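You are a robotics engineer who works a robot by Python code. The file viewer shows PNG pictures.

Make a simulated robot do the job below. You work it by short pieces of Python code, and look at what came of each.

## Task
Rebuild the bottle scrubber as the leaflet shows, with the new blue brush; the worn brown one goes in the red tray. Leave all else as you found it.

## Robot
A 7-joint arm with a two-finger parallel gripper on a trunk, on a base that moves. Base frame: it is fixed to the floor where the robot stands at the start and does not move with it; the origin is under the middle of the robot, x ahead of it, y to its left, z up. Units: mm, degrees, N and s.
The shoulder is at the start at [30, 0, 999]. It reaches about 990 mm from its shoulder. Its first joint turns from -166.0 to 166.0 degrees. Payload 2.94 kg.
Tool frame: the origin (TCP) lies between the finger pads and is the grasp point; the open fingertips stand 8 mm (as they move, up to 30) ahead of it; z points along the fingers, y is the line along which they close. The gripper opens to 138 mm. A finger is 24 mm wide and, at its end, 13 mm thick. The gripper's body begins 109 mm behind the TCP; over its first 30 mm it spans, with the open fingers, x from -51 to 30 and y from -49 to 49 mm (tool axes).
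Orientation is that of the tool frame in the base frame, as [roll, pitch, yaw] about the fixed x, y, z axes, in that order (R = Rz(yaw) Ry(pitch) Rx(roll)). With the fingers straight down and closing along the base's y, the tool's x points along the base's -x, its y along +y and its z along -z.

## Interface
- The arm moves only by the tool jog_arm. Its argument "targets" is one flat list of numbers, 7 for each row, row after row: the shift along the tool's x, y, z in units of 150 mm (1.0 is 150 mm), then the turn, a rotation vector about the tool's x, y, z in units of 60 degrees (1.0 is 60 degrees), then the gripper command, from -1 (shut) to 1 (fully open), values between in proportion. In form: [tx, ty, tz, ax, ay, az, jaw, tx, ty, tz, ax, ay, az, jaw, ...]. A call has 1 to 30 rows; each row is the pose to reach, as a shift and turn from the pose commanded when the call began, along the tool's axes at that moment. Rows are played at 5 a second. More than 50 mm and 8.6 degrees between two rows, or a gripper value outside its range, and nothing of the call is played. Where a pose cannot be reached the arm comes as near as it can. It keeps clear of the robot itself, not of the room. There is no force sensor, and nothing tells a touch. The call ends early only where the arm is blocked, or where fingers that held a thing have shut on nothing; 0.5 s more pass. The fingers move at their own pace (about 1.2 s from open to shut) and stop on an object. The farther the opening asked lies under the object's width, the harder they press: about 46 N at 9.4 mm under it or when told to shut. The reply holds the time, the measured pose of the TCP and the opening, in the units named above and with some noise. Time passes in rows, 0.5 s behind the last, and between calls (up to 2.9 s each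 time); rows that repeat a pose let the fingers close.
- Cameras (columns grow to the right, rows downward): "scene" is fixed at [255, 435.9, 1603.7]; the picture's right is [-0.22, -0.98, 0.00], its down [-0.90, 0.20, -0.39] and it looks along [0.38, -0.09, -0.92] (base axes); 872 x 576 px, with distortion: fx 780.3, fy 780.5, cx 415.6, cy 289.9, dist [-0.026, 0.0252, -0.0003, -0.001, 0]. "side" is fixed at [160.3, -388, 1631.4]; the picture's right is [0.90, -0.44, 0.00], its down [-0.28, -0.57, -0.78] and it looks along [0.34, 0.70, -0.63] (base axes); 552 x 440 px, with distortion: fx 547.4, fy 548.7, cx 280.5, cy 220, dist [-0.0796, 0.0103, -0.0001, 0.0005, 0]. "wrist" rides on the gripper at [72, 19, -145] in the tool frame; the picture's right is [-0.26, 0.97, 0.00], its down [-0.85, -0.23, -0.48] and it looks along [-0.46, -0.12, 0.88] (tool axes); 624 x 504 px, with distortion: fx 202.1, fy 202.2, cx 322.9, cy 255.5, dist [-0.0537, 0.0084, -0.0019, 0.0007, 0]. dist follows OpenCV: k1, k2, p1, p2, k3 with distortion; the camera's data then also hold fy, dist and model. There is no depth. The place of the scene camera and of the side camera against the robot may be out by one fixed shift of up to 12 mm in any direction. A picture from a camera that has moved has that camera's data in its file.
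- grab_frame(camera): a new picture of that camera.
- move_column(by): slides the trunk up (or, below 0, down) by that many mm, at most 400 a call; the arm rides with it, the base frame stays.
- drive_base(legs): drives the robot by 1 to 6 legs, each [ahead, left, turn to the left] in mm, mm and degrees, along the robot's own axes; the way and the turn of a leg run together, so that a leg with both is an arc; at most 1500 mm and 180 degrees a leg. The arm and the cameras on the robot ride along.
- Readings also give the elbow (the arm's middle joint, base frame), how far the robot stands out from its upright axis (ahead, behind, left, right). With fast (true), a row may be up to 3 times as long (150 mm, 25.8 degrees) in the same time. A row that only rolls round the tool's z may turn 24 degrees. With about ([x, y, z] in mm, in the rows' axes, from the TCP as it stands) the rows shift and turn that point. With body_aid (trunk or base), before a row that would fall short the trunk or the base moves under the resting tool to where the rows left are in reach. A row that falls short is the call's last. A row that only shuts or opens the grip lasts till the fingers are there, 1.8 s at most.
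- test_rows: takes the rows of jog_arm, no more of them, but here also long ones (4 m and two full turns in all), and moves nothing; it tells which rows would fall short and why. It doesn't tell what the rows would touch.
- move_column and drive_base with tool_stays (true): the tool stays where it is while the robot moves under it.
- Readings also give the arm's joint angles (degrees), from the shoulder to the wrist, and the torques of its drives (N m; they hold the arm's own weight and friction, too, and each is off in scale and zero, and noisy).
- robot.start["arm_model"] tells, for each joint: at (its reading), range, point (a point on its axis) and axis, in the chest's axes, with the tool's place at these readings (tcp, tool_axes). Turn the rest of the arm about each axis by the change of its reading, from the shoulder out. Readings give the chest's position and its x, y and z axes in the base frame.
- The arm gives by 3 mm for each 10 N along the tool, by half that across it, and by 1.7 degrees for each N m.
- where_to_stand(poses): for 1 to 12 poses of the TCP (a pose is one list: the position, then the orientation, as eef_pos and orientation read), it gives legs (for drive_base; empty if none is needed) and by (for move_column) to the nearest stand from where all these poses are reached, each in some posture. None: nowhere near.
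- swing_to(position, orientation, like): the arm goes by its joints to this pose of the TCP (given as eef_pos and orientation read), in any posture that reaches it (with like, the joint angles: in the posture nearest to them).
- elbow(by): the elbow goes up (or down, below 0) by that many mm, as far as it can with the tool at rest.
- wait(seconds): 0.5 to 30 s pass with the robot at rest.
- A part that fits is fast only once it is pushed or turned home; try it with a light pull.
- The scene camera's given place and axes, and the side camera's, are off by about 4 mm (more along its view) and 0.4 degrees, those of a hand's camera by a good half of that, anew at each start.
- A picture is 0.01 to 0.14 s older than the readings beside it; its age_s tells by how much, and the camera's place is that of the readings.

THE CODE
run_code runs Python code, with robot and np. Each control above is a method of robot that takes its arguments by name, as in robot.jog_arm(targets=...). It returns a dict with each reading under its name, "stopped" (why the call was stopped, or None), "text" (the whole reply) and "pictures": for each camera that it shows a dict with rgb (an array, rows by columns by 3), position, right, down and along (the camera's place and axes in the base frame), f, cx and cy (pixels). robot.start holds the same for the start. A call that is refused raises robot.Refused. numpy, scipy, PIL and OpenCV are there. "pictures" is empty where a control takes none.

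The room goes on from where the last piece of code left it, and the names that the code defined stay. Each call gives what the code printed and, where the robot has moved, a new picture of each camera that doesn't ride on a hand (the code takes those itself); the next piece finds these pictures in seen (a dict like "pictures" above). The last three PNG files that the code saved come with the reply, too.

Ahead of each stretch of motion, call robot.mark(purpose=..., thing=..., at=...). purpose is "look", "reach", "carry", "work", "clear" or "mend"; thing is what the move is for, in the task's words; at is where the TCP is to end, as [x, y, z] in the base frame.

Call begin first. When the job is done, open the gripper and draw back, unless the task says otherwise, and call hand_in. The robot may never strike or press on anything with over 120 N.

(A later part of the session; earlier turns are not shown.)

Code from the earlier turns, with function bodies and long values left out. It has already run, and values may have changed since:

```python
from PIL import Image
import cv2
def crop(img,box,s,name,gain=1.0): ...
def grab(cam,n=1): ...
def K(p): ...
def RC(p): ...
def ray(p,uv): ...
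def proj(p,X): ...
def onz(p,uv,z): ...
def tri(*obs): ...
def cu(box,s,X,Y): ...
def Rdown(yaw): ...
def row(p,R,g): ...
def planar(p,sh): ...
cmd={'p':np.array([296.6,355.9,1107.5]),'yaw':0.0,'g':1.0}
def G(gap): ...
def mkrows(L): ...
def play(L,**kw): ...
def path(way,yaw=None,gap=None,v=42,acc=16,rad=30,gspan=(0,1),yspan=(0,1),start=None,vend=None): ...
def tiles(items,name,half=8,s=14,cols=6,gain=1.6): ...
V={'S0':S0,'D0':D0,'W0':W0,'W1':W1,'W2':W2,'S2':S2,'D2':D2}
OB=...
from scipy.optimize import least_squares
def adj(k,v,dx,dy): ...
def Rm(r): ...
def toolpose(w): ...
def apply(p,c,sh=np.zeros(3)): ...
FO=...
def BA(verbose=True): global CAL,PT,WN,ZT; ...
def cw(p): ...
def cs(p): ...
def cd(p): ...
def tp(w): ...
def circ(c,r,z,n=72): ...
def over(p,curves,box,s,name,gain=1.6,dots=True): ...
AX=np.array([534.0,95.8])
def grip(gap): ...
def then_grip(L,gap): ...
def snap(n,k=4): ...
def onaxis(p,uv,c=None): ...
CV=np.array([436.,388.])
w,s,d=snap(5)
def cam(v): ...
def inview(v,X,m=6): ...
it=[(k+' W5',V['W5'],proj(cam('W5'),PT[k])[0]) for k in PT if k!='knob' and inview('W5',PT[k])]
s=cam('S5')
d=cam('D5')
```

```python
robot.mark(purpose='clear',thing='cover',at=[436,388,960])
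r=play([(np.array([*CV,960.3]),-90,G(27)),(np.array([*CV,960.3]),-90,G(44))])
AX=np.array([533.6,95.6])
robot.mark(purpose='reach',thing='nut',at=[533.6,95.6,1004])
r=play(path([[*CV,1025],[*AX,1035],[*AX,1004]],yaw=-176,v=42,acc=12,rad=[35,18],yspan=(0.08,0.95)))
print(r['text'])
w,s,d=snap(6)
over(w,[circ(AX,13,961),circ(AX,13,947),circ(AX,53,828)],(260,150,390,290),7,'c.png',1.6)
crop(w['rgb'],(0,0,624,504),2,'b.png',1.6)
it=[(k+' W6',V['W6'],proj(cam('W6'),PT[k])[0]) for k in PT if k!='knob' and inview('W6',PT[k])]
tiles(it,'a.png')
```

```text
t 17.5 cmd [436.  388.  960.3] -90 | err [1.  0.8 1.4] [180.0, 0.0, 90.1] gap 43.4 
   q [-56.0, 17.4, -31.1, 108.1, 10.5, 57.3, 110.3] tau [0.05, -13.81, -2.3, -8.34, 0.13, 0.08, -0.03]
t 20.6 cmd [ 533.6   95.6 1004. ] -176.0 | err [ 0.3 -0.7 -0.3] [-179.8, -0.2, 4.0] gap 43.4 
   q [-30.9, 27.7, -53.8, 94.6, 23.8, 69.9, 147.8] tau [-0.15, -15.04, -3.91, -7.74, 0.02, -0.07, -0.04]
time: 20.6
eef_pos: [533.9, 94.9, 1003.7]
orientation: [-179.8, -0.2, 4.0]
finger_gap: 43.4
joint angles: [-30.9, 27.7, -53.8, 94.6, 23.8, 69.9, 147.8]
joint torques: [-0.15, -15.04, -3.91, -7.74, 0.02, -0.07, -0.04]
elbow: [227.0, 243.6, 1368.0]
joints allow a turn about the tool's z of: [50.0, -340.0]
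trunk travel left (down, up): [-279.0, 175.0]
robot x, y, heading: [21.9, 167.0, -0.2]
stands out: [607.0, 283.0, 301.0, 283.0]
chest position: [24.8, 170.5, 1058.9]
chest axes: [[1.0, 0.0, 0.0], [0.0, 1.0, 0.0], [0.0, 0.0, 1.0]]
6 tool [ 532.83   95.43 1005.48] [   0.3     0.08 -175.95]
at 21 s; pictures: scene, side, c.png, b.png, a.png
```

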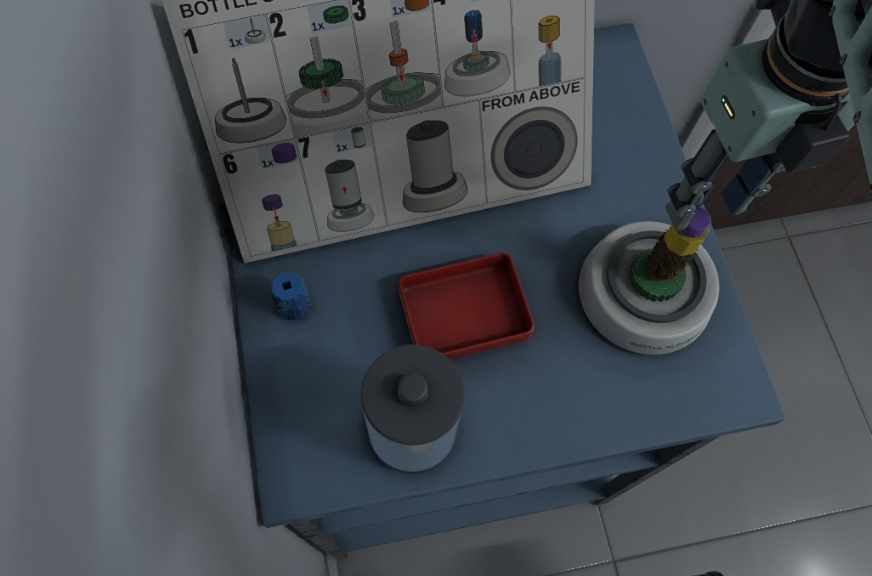

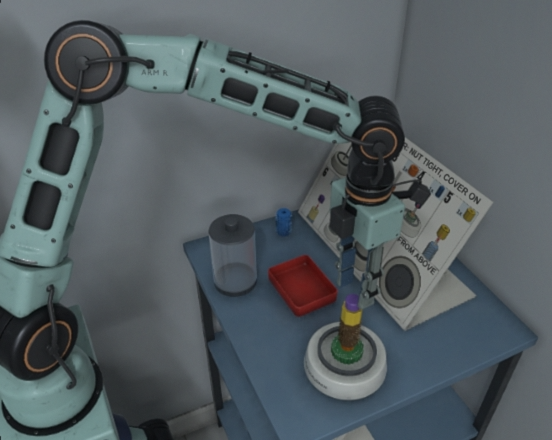

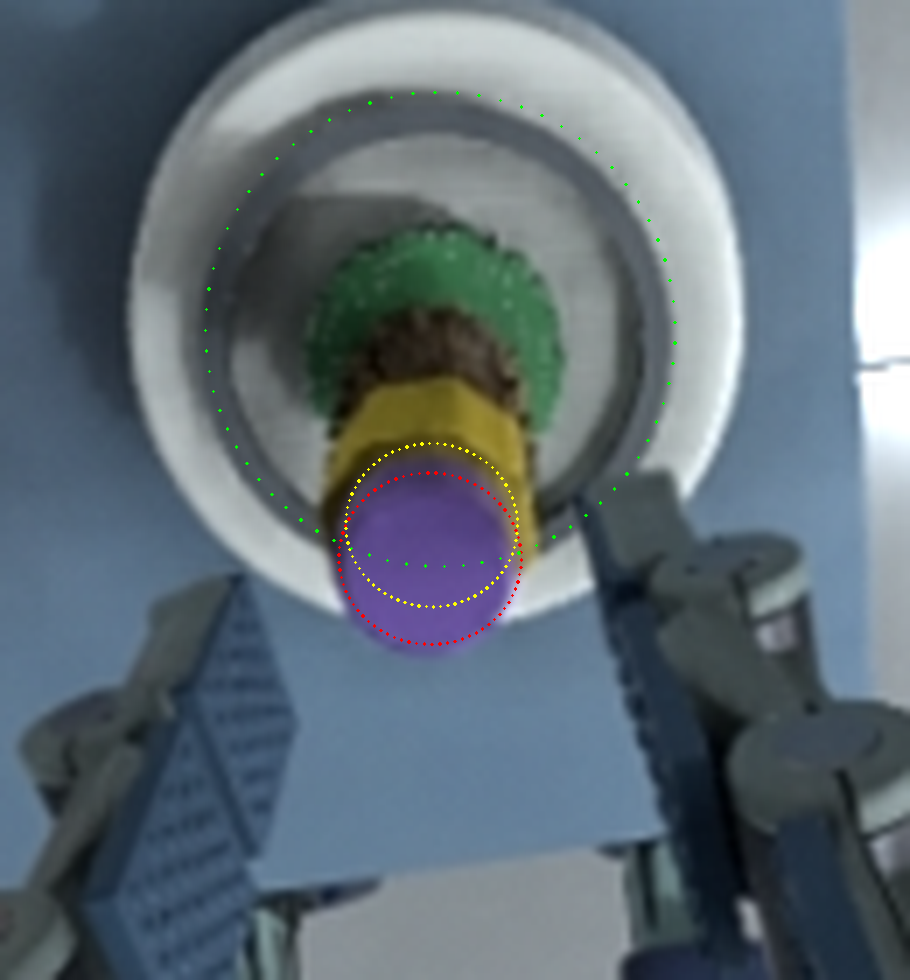

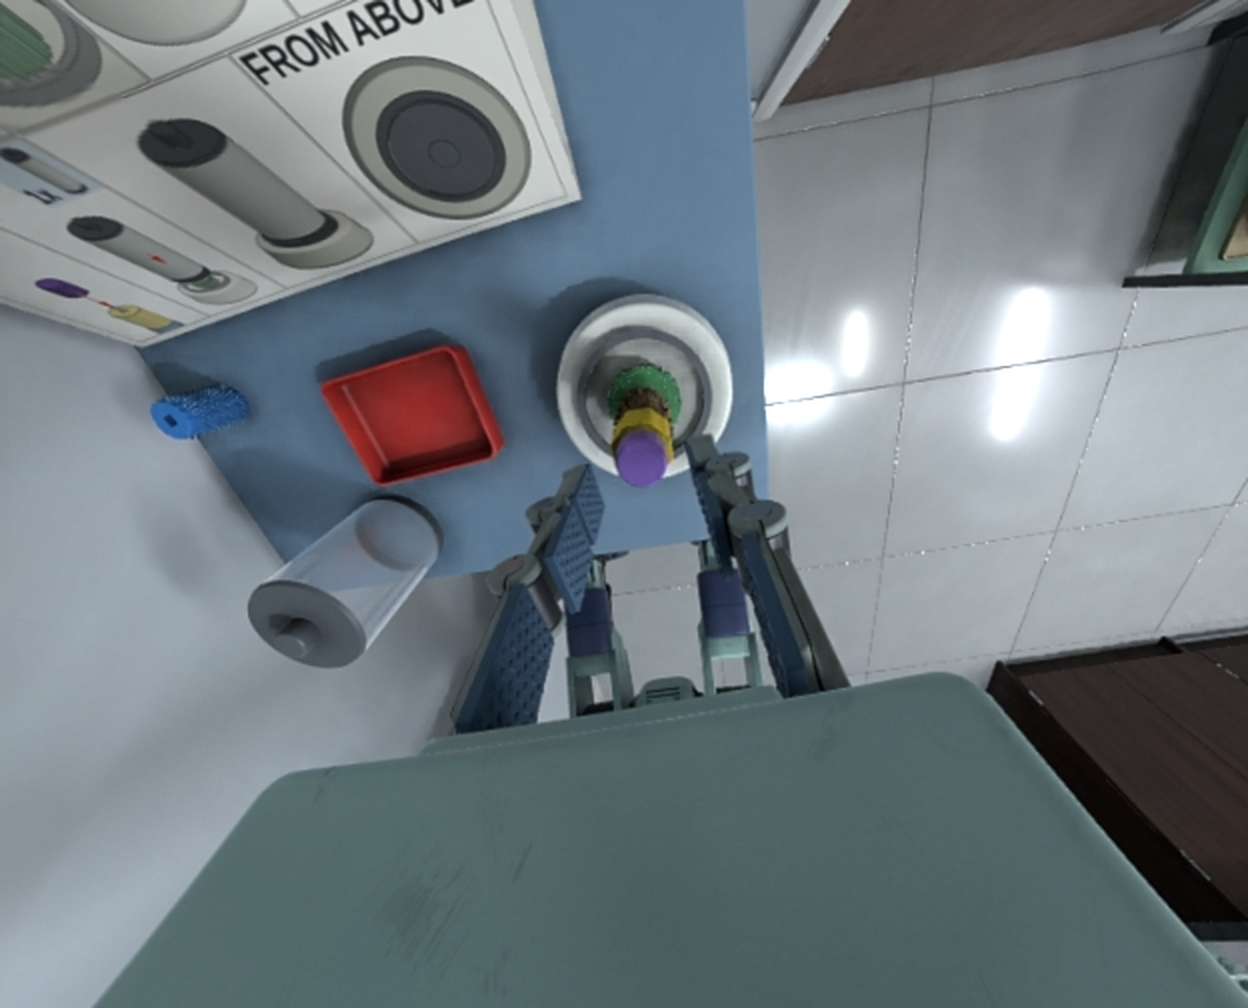

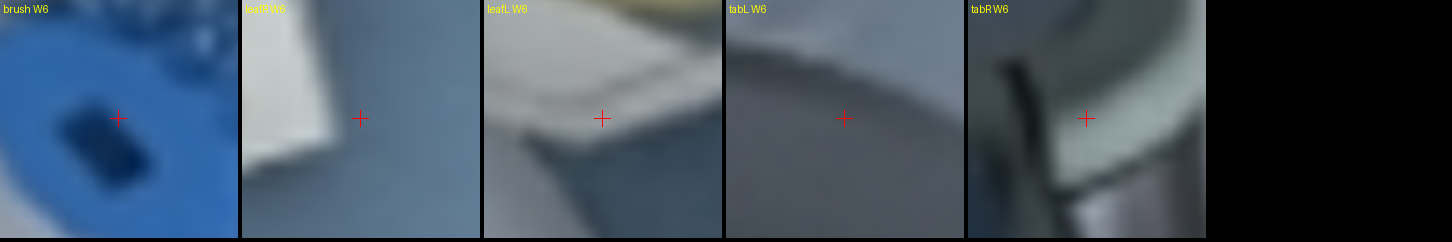

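```python
import inspect
from scipy import ndimage as ndi
def up(p,uv,half,s=6):
    wd=(2*half+1)*s; M=np.array([[1/s,0,uv[0]-(wd-1)/2/s],[0,1/s,uv[1]-(wd-1)/2/s]])
    return cv2.warpAffine(p['rgb'].astype(np.float32),M,(wd,wd),flags=cv2.INTER_CUBIC|cv2.WARP_INVERSE_MAP),M
def purple(p,X,half=25):
    t,M=up(p,proj(p,X)[0],half); R_,G_,B_=t[...,0],t[...,1],t[...,2]
    m=(R_>G_*1.08)&(B_>G_*1.22)&(B_>R_*1.0); l,n=ndi.label(m); m=l==np.argmax(np.bincount(l.ravel())[1:])+1; m=ndi.binary_fill_holes(m)
    y,x=ndi.center_of_mass(m); e=m^ndi.binary_erosion(m); t=np.clip(t*1.6,0,255); t[e]=[255,0,0]
    return tuple(M@[x,y,1]),t.astype(np.uint8)
OB['nut']={}; ims=[]
for v in ('S5','D5','W6'):
    OB['nut'][v],t=purple(cam(v),[*AX,954]); ims.append(t)
Image.fromarray(np.hstack(ims)).save('a.png')
for k,dx,dy in [('brush',-14,28),('leafR',-15,25),('leafL',-22,32)]:
    OB[k]['W6']=tuple(proj(cam('W6'),PT[k])[0]); adj(k,'W6',dx,dy)
FO=[f for f in FO if not (f[0]=='W1' and f[2:4]==(-1,1))]
FO+=[('W6','W6',1,-1,43.4,'z43',cu((260,150),7,245,573)),('W6','W6',-1,-1,43.4,'z43',cu((260,150),7,301,722)),('W6','W6',1,1,43.4,'z43',cu((260,150),7,573,489))]
def BA(verbose=True):
    global CAL,PT,ZT,WN
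    ks=list(OB); zs=sorted({f[5] for f in FO}); ws=sorted({v for k in OB for v in OB[k] if v[0]=='W'}|{f[1] for f in FO})
    used={v for k in OB for v in OB[k]}|{f[0] for f in FO}|{f[1] for f in FO}
    x0=np.r_[np.zeros(21),11,0,[20]*len(zs),np.zeros(6*len(ws)),np.concatenate([tri(*[(V[v],uv) for v,uv in OB[k].items()])[0] for k in ks])]
    def unpack(x):
        i=23+len(zs); j=i+6*len(ws)
        return dict(zip(zs,x[23:i])),dict(zip(ws,x[i:j].reshape(-1,6))),dict(zip(ks,x[j:].reshape(-1,3)))
    def f(x,show=False):
        Z,N,Pp=unpack(x); C={};TP={}
        for v in used:
            if v[0]=='W': q=apply(V[v],N[v]); TP[v]=toolpose(q); C[v]=apply(q,x[15:21])
            else: C[v]=apply(V[v],x[3:9] if v[0]=='S' else x[9:15],x[:3])
        res=[x[:3]/7,x[3:9]/[2.5,2.5,4,.3,.3,.3],x[9:15]/[2.5,2.5,4,.3,.3,.3],x[15:21]/[1.5,1.5,2.5,.2,.2,.2],[x[22]/1.0,(Z['z138']-7.8)/.7]]
        for v in N: res.append(N[v]/[.55,.55,.55,.1,.1,.1])
        for k in ks:
            for v,uv in OB[k].items():
                e=proj(C[v],Pp[k])[0]-uv; res.append(e/0.35)
                if show and np.abs(e).max()>0.6: print(k,v,e)
        for v,w,sx,sy,gap,zk,uv in FO:
            p,R=TP[w]; e=proj(C[v],p+R@[sx*x[21],sy*(gap/2+x[22]),Z[zk]])[0]-uv; res.append(e/0.5)
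            if show and np.abs(e).max()>0.6: print('f',v,sx,sy,e)
        res.append([(Pp['tabL'][2]-Pp['tabR'][2])/.5,(Pp['tabL'][2]-Pp['tabF'][2])/.5,(Pp['leafL'][2]-Pp['leafR'][2])/.5])
        return np.concatenate(res)
    s=least_squares(f,x0,loss='soft_l1',f_scale=2); f(s.x,True); CAL=s.x[:23]; ZT,WN,PT=unpack(s.x)
    sd=np.sqrt(np.diag(np.linalg.inv(s.jac.T@s.jac))); _,_,SD=unpack(sd)
    print('cost',s.cost,'cal',CAL,ZT)
    for k in ks: print(k,PT[k],SD[k])
    for v in WN: print(v,WN[v],*tp(apply(V[v],WN[v])))
BA()
s=cam('S6');d=cam('D6')
def pads(w,gap,zt):
    p,R=toolpose(w); return [np.array([p+R@[sx*11.5,sy*(gap/2+CAL[22]),z] for sx,z in ((1,zt-25),(1,zt),(-1,zt),(-1,zt-25))]) for sy in (1,-1)]
pd=pads(apply(V['W6'],WN['W6']),43.4,ZT['z43'])
c=PT['nut']
over(s,pd+[circ(c,13,c[2]+7),circ(c,13,c[2]-7)],(650,150,780,270),8,'b.png',1.9)
over(d,pd+[circ(c,13,c[2]+7),circ(c,13,c[2]-7)],(320,255,390,345),10,'c.png',1.5)
```

```text
f D2 1 1 [0.31 0.77]
cost 25.882284468557955 cal [ 2.29 -8.14 -8.2   0.81 -1.61 -0.84  0.41 -0.19  0.38 -0.79  1.61  2.64
  0.23  0.02 -0.12  2.35 -0.    0.49  0.03  0.1   0.11 11.54  0.38] {'z138': np.float64(7.695150315829358), 'z43': np.float64(29.346964196801004), 'z56': np.float64(28.235444923836855)}
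brush [601.21 486.74 838.67] [0.77 0.78 1.28]
leafR [679.01 113.98 783.02] [0.87 0.67 1.42]
leafL [663.72 534.9  783.67] [0.98 0.99 1.42]
tabL [373.64 555.66 777.81] [0.72 0.91 1.34]
tabR [361.97  -6.13 777.56] [0.71 0.9  1.39]
tabF [908.46 -17.   777.94] [1.69 1.17 1.41]
knob [532.7   96.05 990.65] [0.61 0.53 1.15]
nut [533.03  96.17 953.54] [0.54 0.5  1.11]
W0 [-0.08  0.16 -0.38  0.07  0.02  0.05] [ 296.29  355.12 1048.61] [-0.06 -0.05  0.04]
W1 [-0.04 -0.08  0.18 -0.03  0.02  0.07] [ 296.36  355.83 1107.64] [-0.07 -0.01  0.04]
W2 [ 0.2  -0.37 -0.36 -0.05  0.02  0.03] [ 526.25   95.78 1062.24] [ 0.09 -0.09  0.1 ]
W5 [-0.01 -0.2  -0.03 -0.01 -0.01 -0.02] [436.11 386.95 961.57] [  0.45   0.28 -89.78]
W6 [ 0.27 -0.55 -0.03 -0.1  -0.05 -0.13] [ 533.49   94.86 1005.11] [   0.17   -0.   -176.04]
at 21 s; pictures: a.png, b.png, c.png
```

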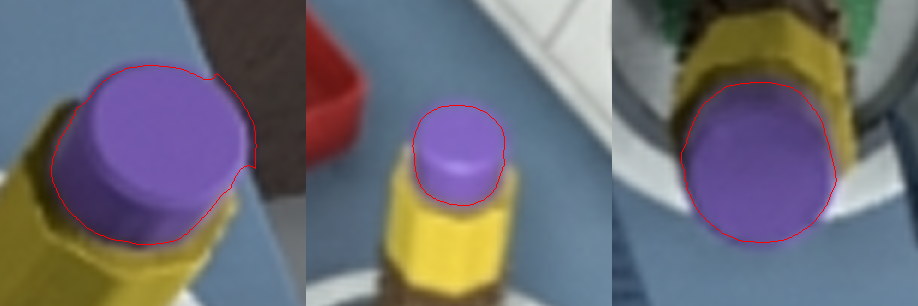

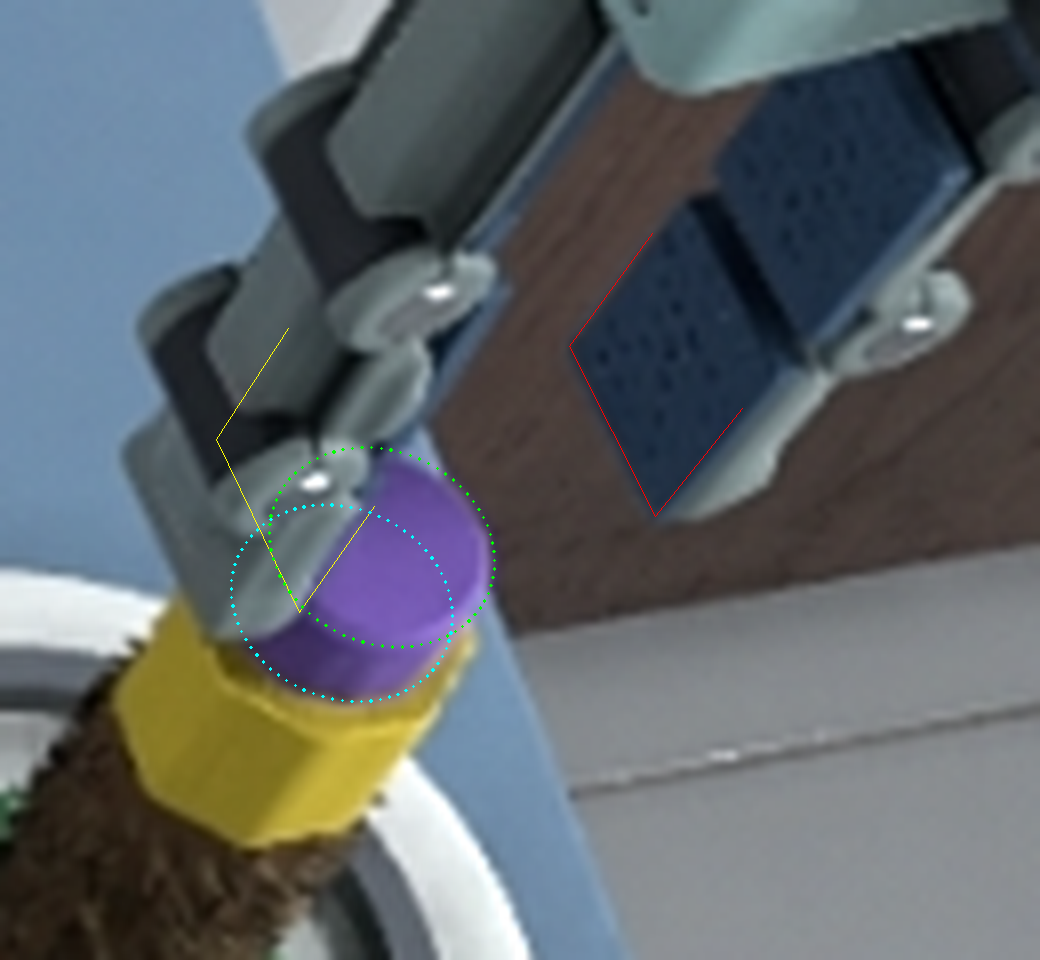

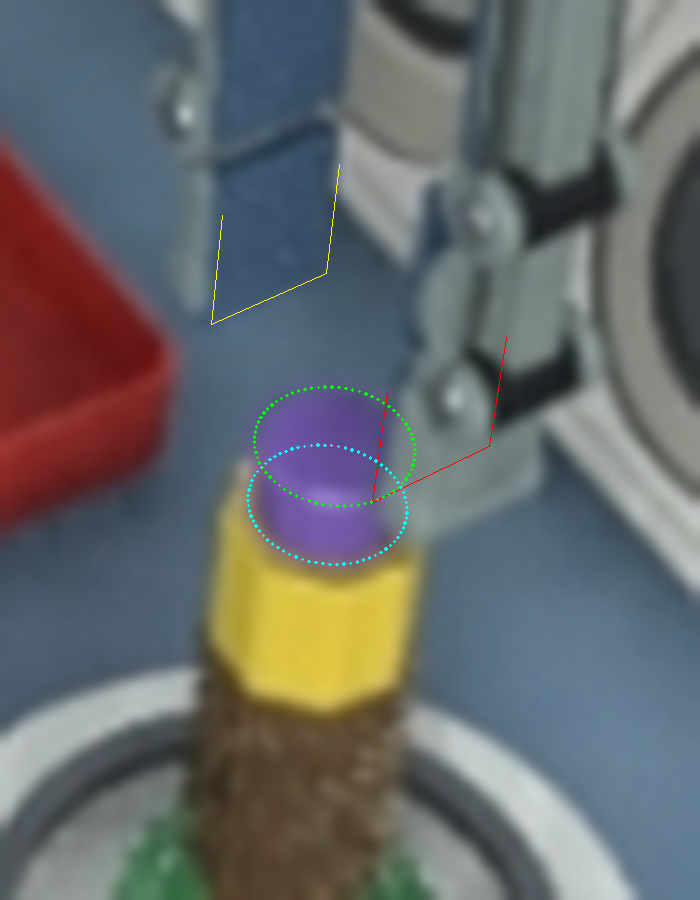

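```python
AX=np.array([533.1,96.3])
robot.mark(purpose='reach',thing='nut',at=[533.1,96.3,978.5])
r=play(then_grip(path([[*AX,978.5]],yaw=-190,v=12,acc=6),10))
w7,s7,d7=snap(7)
def turn(yaw,z=None,step=20,first=None):
    y0=cmd['yaw']; z0=cmd['p'][2]; z=z0 if z is None else z; tot=abs(yaw-y0); st=list(first or [])
    n=int(np.ceil((tot-sum(st))/step)); st+=[(tot-sum(st))/n]*n; u=np.cumsum(st)/tot
    return [(np.array([*cmd['p'][:2],z0+(z-z0)*a]),y0+(yaw-y0)*a,cmd['g']) for a in u]
if 22<r['finger_gap']<28.5:
    robot.mark(purpose='work',thing='nut',at=[533.1,96.3,978.5])
    r=play(turn(-130,step=14,first=[4,7,10]))
w,s,d=snap(8)
def strip(items,name,gain=1.7):
    ims=[]
    for p,box,sc in items:
        im=Image.fromarray(np.clip(p['rgb']*gain,0,255).astype(np.uint8)).crop(box); ims.append(im.resize((int(im.width*sc),int(im.height*sc)),Image.LANCZOS))
    out=Image.new('RGB',(sum(i.width+4 for i in ims),max(i.height for i in ims))); x=0
    for i in ims: out.paste(i,(x,0)); x+=i.width+4
    out.save(name)
strip([(s7,(570,160,770,360),3.5),(s,(570,160,770,360),3.5)],'a.png',1.9)
strip([(d7,(300,260,400,405),6),(d,(300,260,400,405),6)],'b.png',1.4)
strip([(w7,(260,160,390,300),5),(w,(260,160,390,300),5)],'c.png')
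```

```text
t 22.4 cmd [533.1  96.3 978.5] -190.0 | err [-0.1  0.2  0.6] [179.9, 0.1, -10.3] gap 25.7 
   q [-32.5, 30.5, -55.9, 97.1, 27.0, 67.2, 159.6] tau [0.78, -15.03, -4.78, -7.79, -0.22, -0.07, -0.11]
7 tool [532.28  95.96 979.48] [ -0.05   0.18 169.81]
t 24.0 cmd [533.1  96.3 978.5] -130.0 | err [-1.4  0.6  1.6] [179.8, 0.2, 49.9] gap 25.7 
   q [-23.7, 25.5, -42.2, 97.2, 18.4, 64.4, 106.3] tau [-0.22, -15.31, -1.98, -8.14, 0.65, 0.32, -0.06]
8 tool [532.37  94.8  979.96] [  -0.4    -0.04 -130.  ]
at 24 s; pictures: scene, side, a.png, b.png, c.png
```

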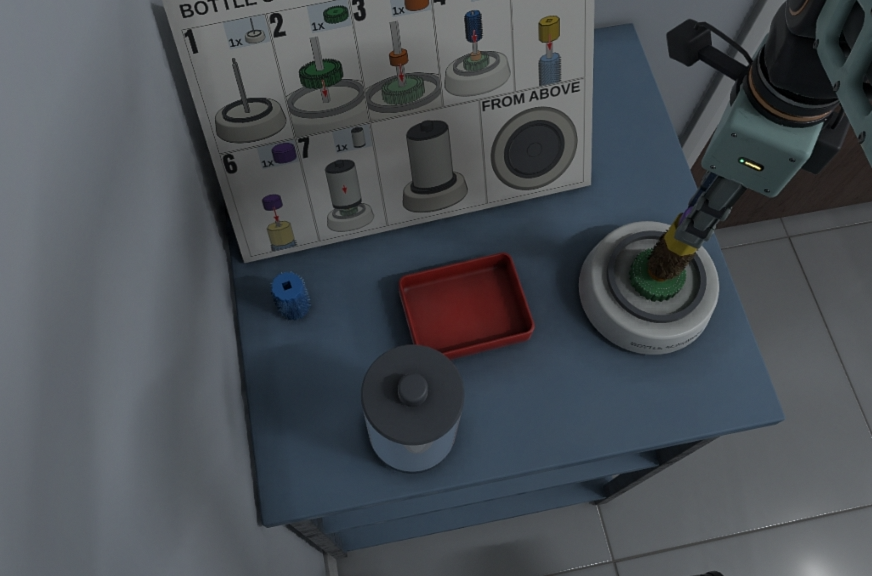

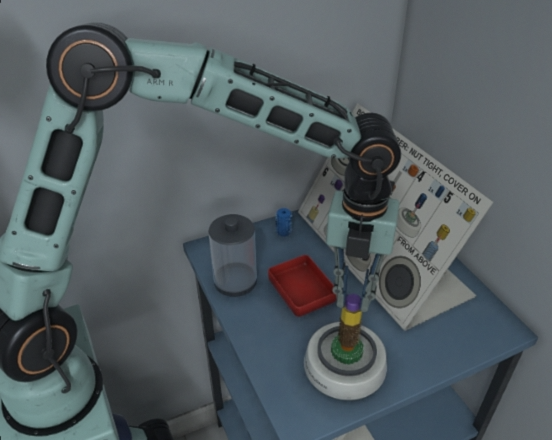

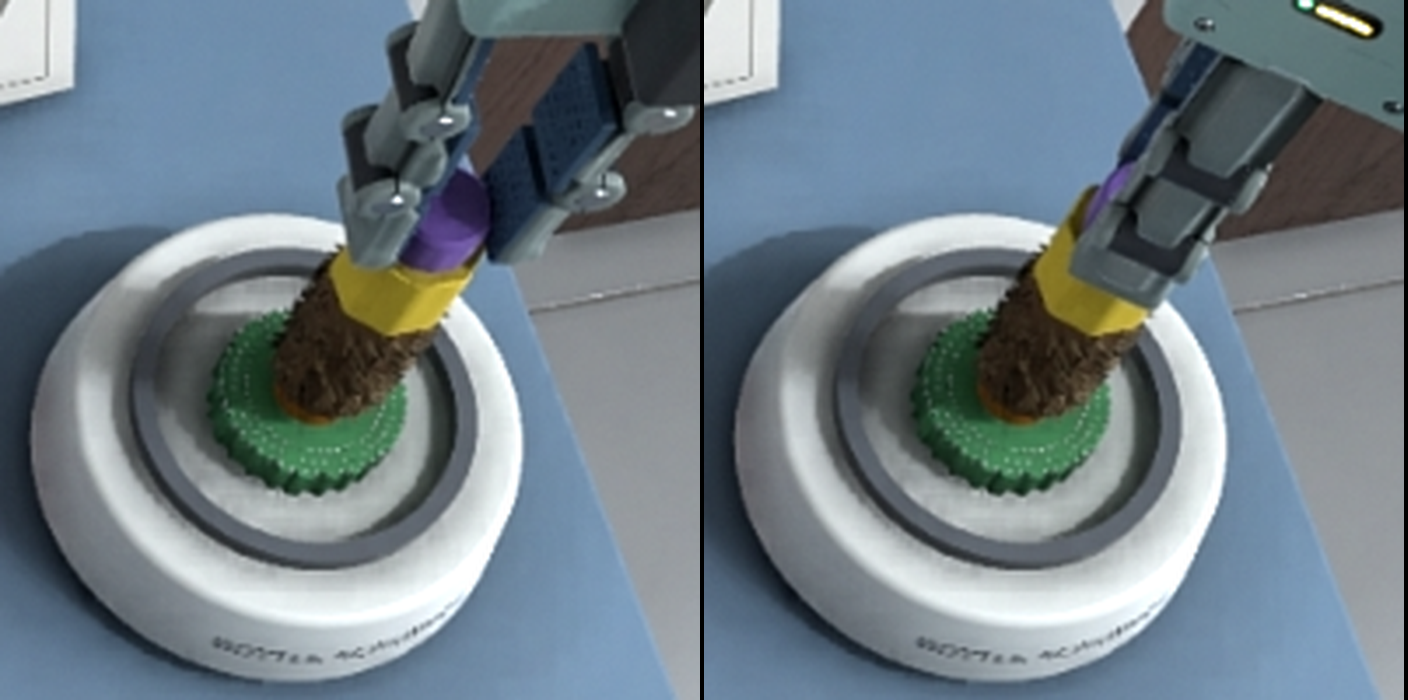

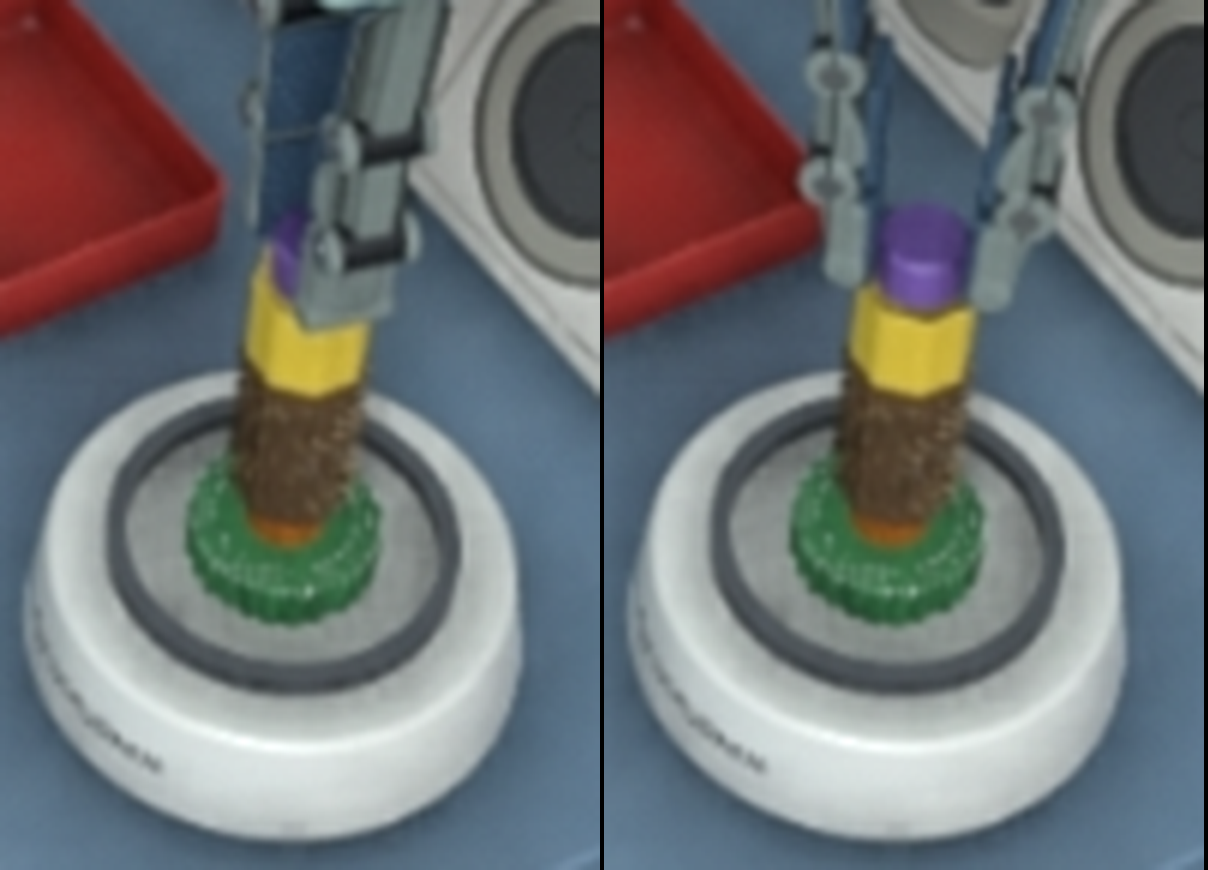

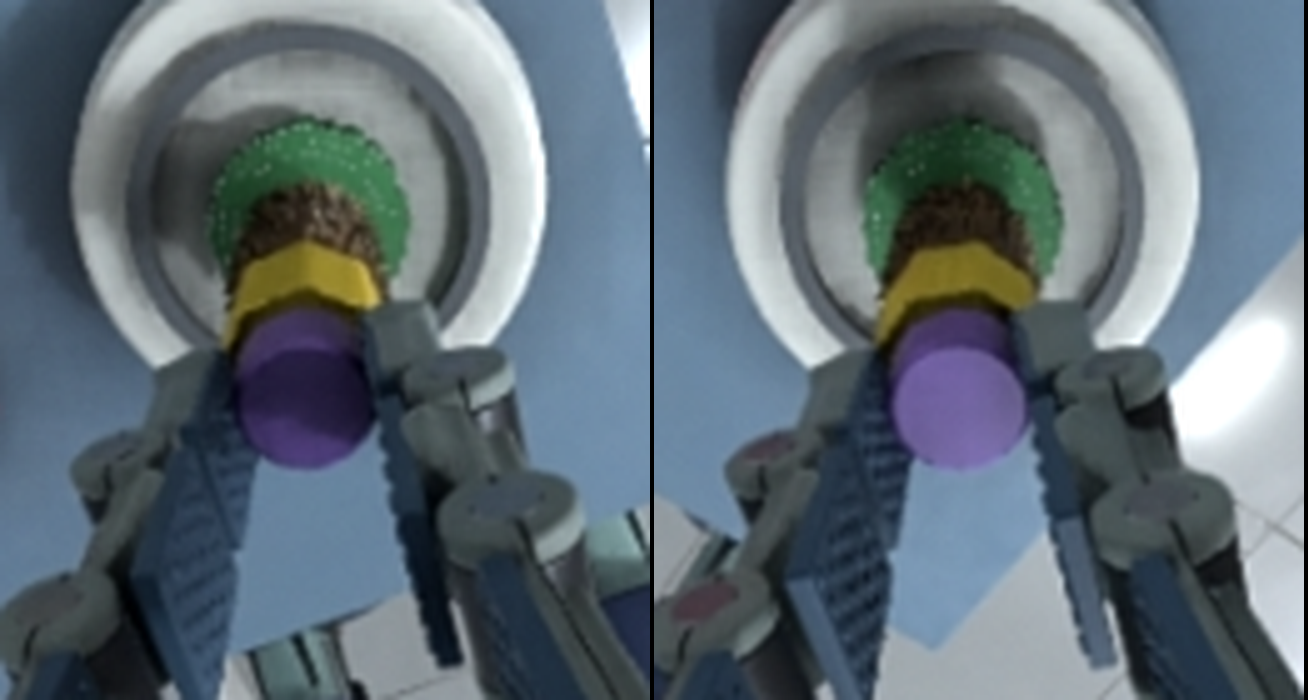

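```python
def turn(yaw,z=None,step=20,first=None,last=None,xy=None):
    y0=cmd['yaw']; p0=cmd['p'].copy(); p1=p0.copy()
    if z is not None: p1[2]=z
    if xy is not None: p1[:2]=xy
    tot=abs(yaw-y0); st=list(first or []); la=list(last or []); rem=tot-sum(st)-sum(la)
    n=int(np.ceil(rem/step)); st+=[rem/n]*n+la; u=np.cumsum(st)/tot
    return [(p0+(p1-p0)*a,y0+(yaw-y0)*a,cmd['g']) for a in u]
AX=np.array([532.7,96.0])
robot.mark(purpose='work',thing='nut',at=[532.7,96.0,982.5])
try:
    r=play(turn(140,z=982.5,step=22,first=[10],last=[10],xy=AX)); print(r['text'])
    w,s,d=snap(9)
    strip([(s7,(570,160,770,360),3.5),(s,(570,160,770,360),3.5)],'a.png',1.9)
    strip([(cam('D8'),(300,260,400,405),6),(d,(300,260,400,405),6)],'b.png',1.4)
    strip([(w7,(260,160,390,300),5),(w,(260,160,390,300),5)],'c.png')
except robot.Refused as e: print(e)
```

```text
t 27.3 cmd [532.7  96.  982.5] 140.0 | err [ 0.5  2.  -3.2] [179.9, 0.2, -39.5] gap 25.7 
   q [14.9, 20.6, 7.7, 97.0, -3.0, 62.7, -146.8] tau [0.84, -19.98, -0.16, -9.67, -0.32, 0.86, -0.11]
time: 27.3
eef_pos: [533.2, 98.0, 979.3]
orientation: [179.9, 0.2, -39.5]
finger_gap: 25.7
joint angles: [14.9, 20.6, 7.7, 97.0, -3.0, 62.7, -146.8]
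joint torques: [0.84, -19.98, -0.16, -9.67, -0.32, 0.86, -0.11]
elbow: [208.7, 134.2, 1386.0]
joints allow a turn about the tool's z of: [360.0, -30.0]
trunk travel left (down, up): [-279.0, 175.0]
robot x, y, heading: [21.9, 167.0, -0.2]
stands out: [573.0, 283.0, 301.0, 283.0]
chest position: [25.5, 170.5, 1058.0]
chest axes: [[1.0, 0.0, -0.0009], [0.0, 1.0, 0.0], [0.0009, 0.0, 1.0]]
9 tool [532.88  97.4  981.08] [  0.11   0.22 140.53]
at 27 s; pictures: scene, side, a.png, b.png, c.png
```

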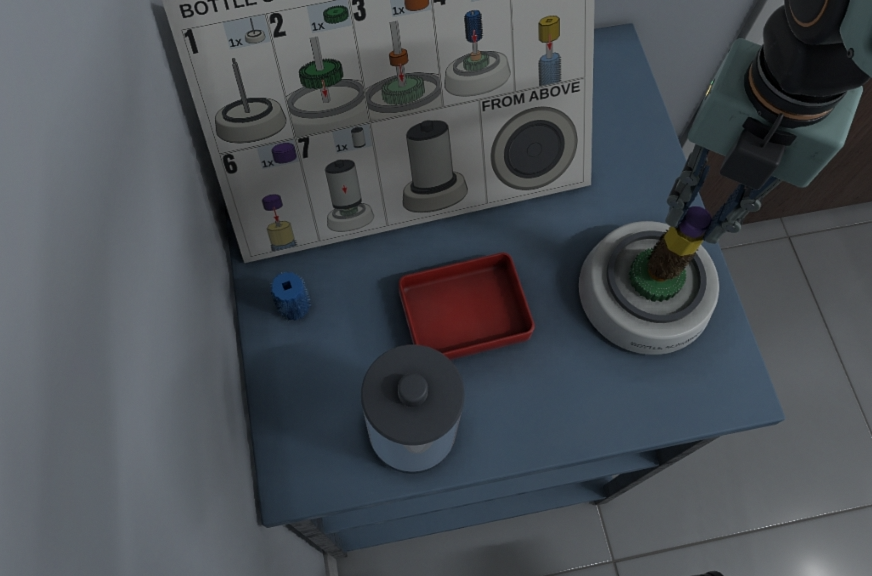

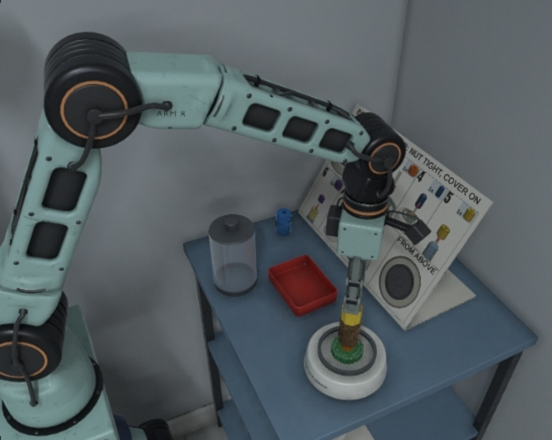

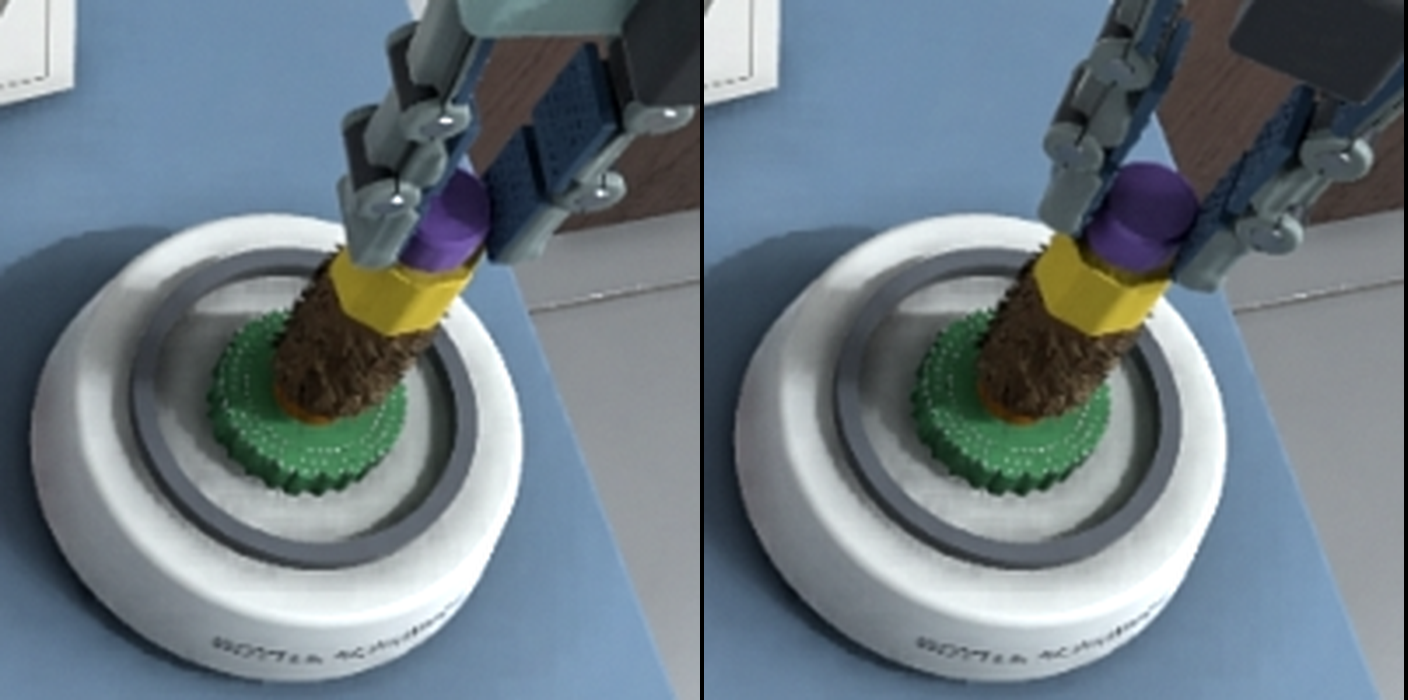

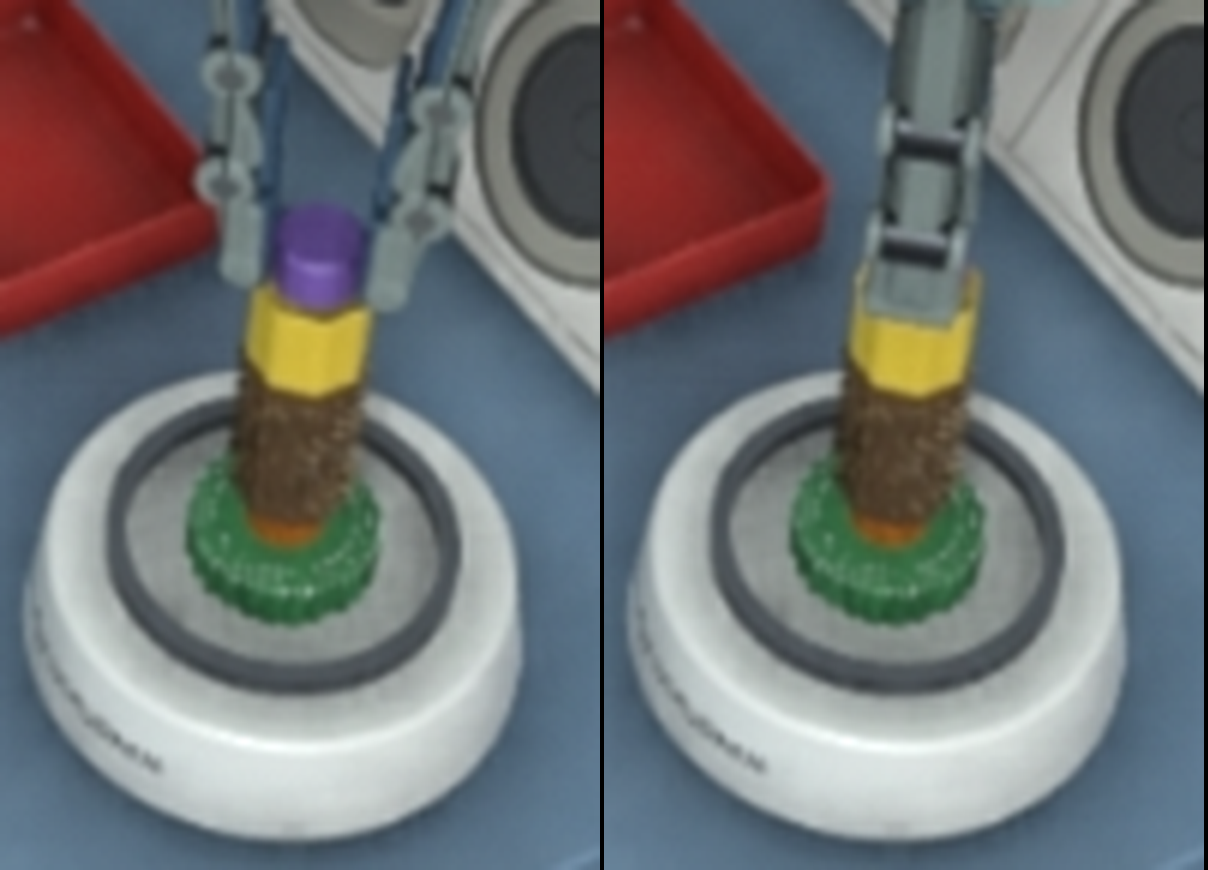

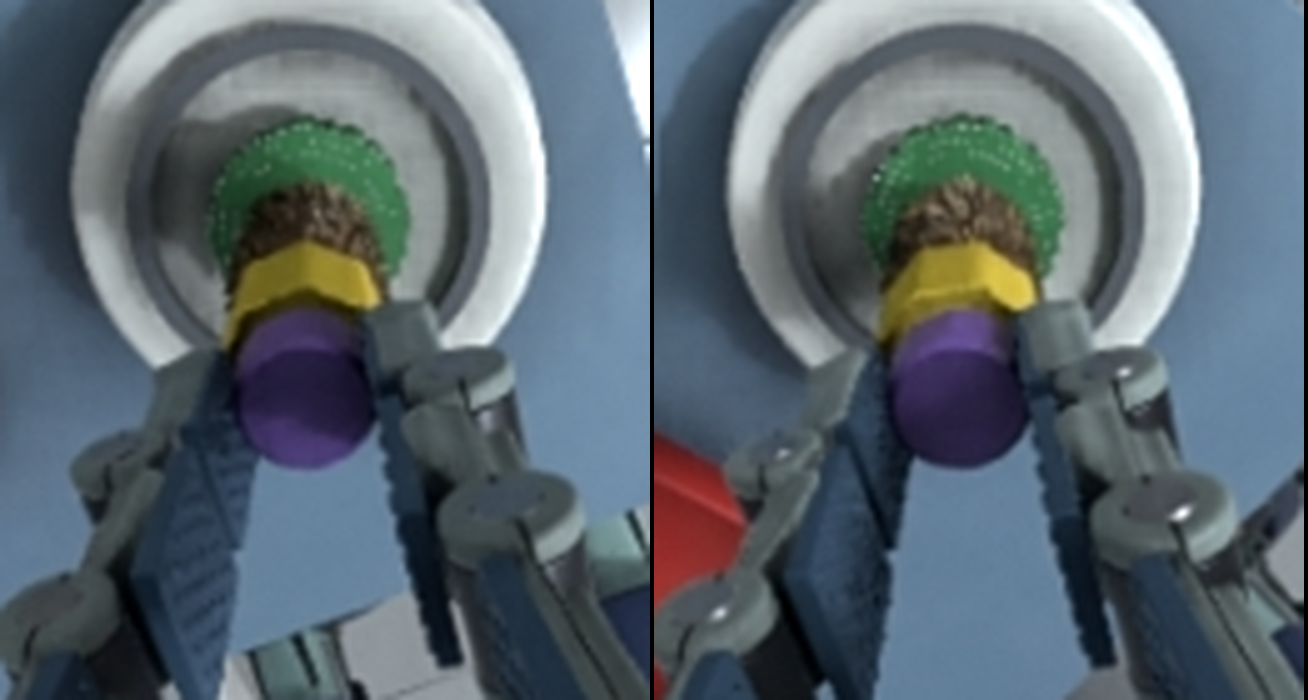

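```python
def rewind(yaw,z,gopen=37,gclose=10,xy=None):
    p=cmd['p'].copy(); p[2]=z
    save=dict(cmd); L=[]
    if abs(z-cmd['p'][2])>0.8: L.append((p.copy(),cmd['yaw'],G(24)))
    else: p=cmd['p'].copy()
    L.append((p.copy(),cmd['yaw'],G(gopen)))
    cmd.update(p=p,g=G(gopen)); L+=turn(yaw,z=z,step=23.5,first=[14],last=[12],xy=xy); cmd.update(save)
    return then_grip(L,gclose)
AX=np.array([532.8,96.3])
robot.mark(purpose='work',thing='nut',at=[532.8,96.3,983])
r=play(rewind(-190,979.8,xy=AX)); w,s,d=snap(10)
if not r['stopped']:
    r=play(turn(150,z=983.2,step=22.5,first=[10],last=[10]))
    w,s,d=snap(11)
    strip([(cam('S5'),(655,190,735,280),6),(cam('S9'),(655,190,735,280),6),(s,(655,190,735,280),6)],'a.png',1.9)
    strip([(cam('W10'),(260,160,390,300),5),(w,(260,160,390,300),5)],'c.png')
```

```text
t 31.9 cmd [532.8  96.3 979.8] -190.0 | err [0.9 1.1 0.5] [-179.9, 0.0, -10.1] gap 25.7 
   q [-32.2, 30.2, -55.5, 97.1, 26.8, 67.1, 159.7] tau [0.42, -14.87, -4.3, -7.77, 0.06, 0.01, -0.07]
10 tool [532.25  95.94 981.1 ] [  0.07   0.05 169.93]
t 35.7 cmd [532.8  96.3 983.2] 150.0 | err [ 0.   0.5 -1.6] [-179.7, 0.1, -29.9] gap 25.7 
   q [16.5, 20.5, 9.4, 97.1, -3.4, 62.6, -156.2] tau [1.41, -18.82, -0.19, -8.56, -0.52, 0.63, 0.0]
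11 tool [532.88  96.42 981.76] [  0.33  -0.06 150.15]
at 36 s; pictures: scene, side, a.png, c.png
```

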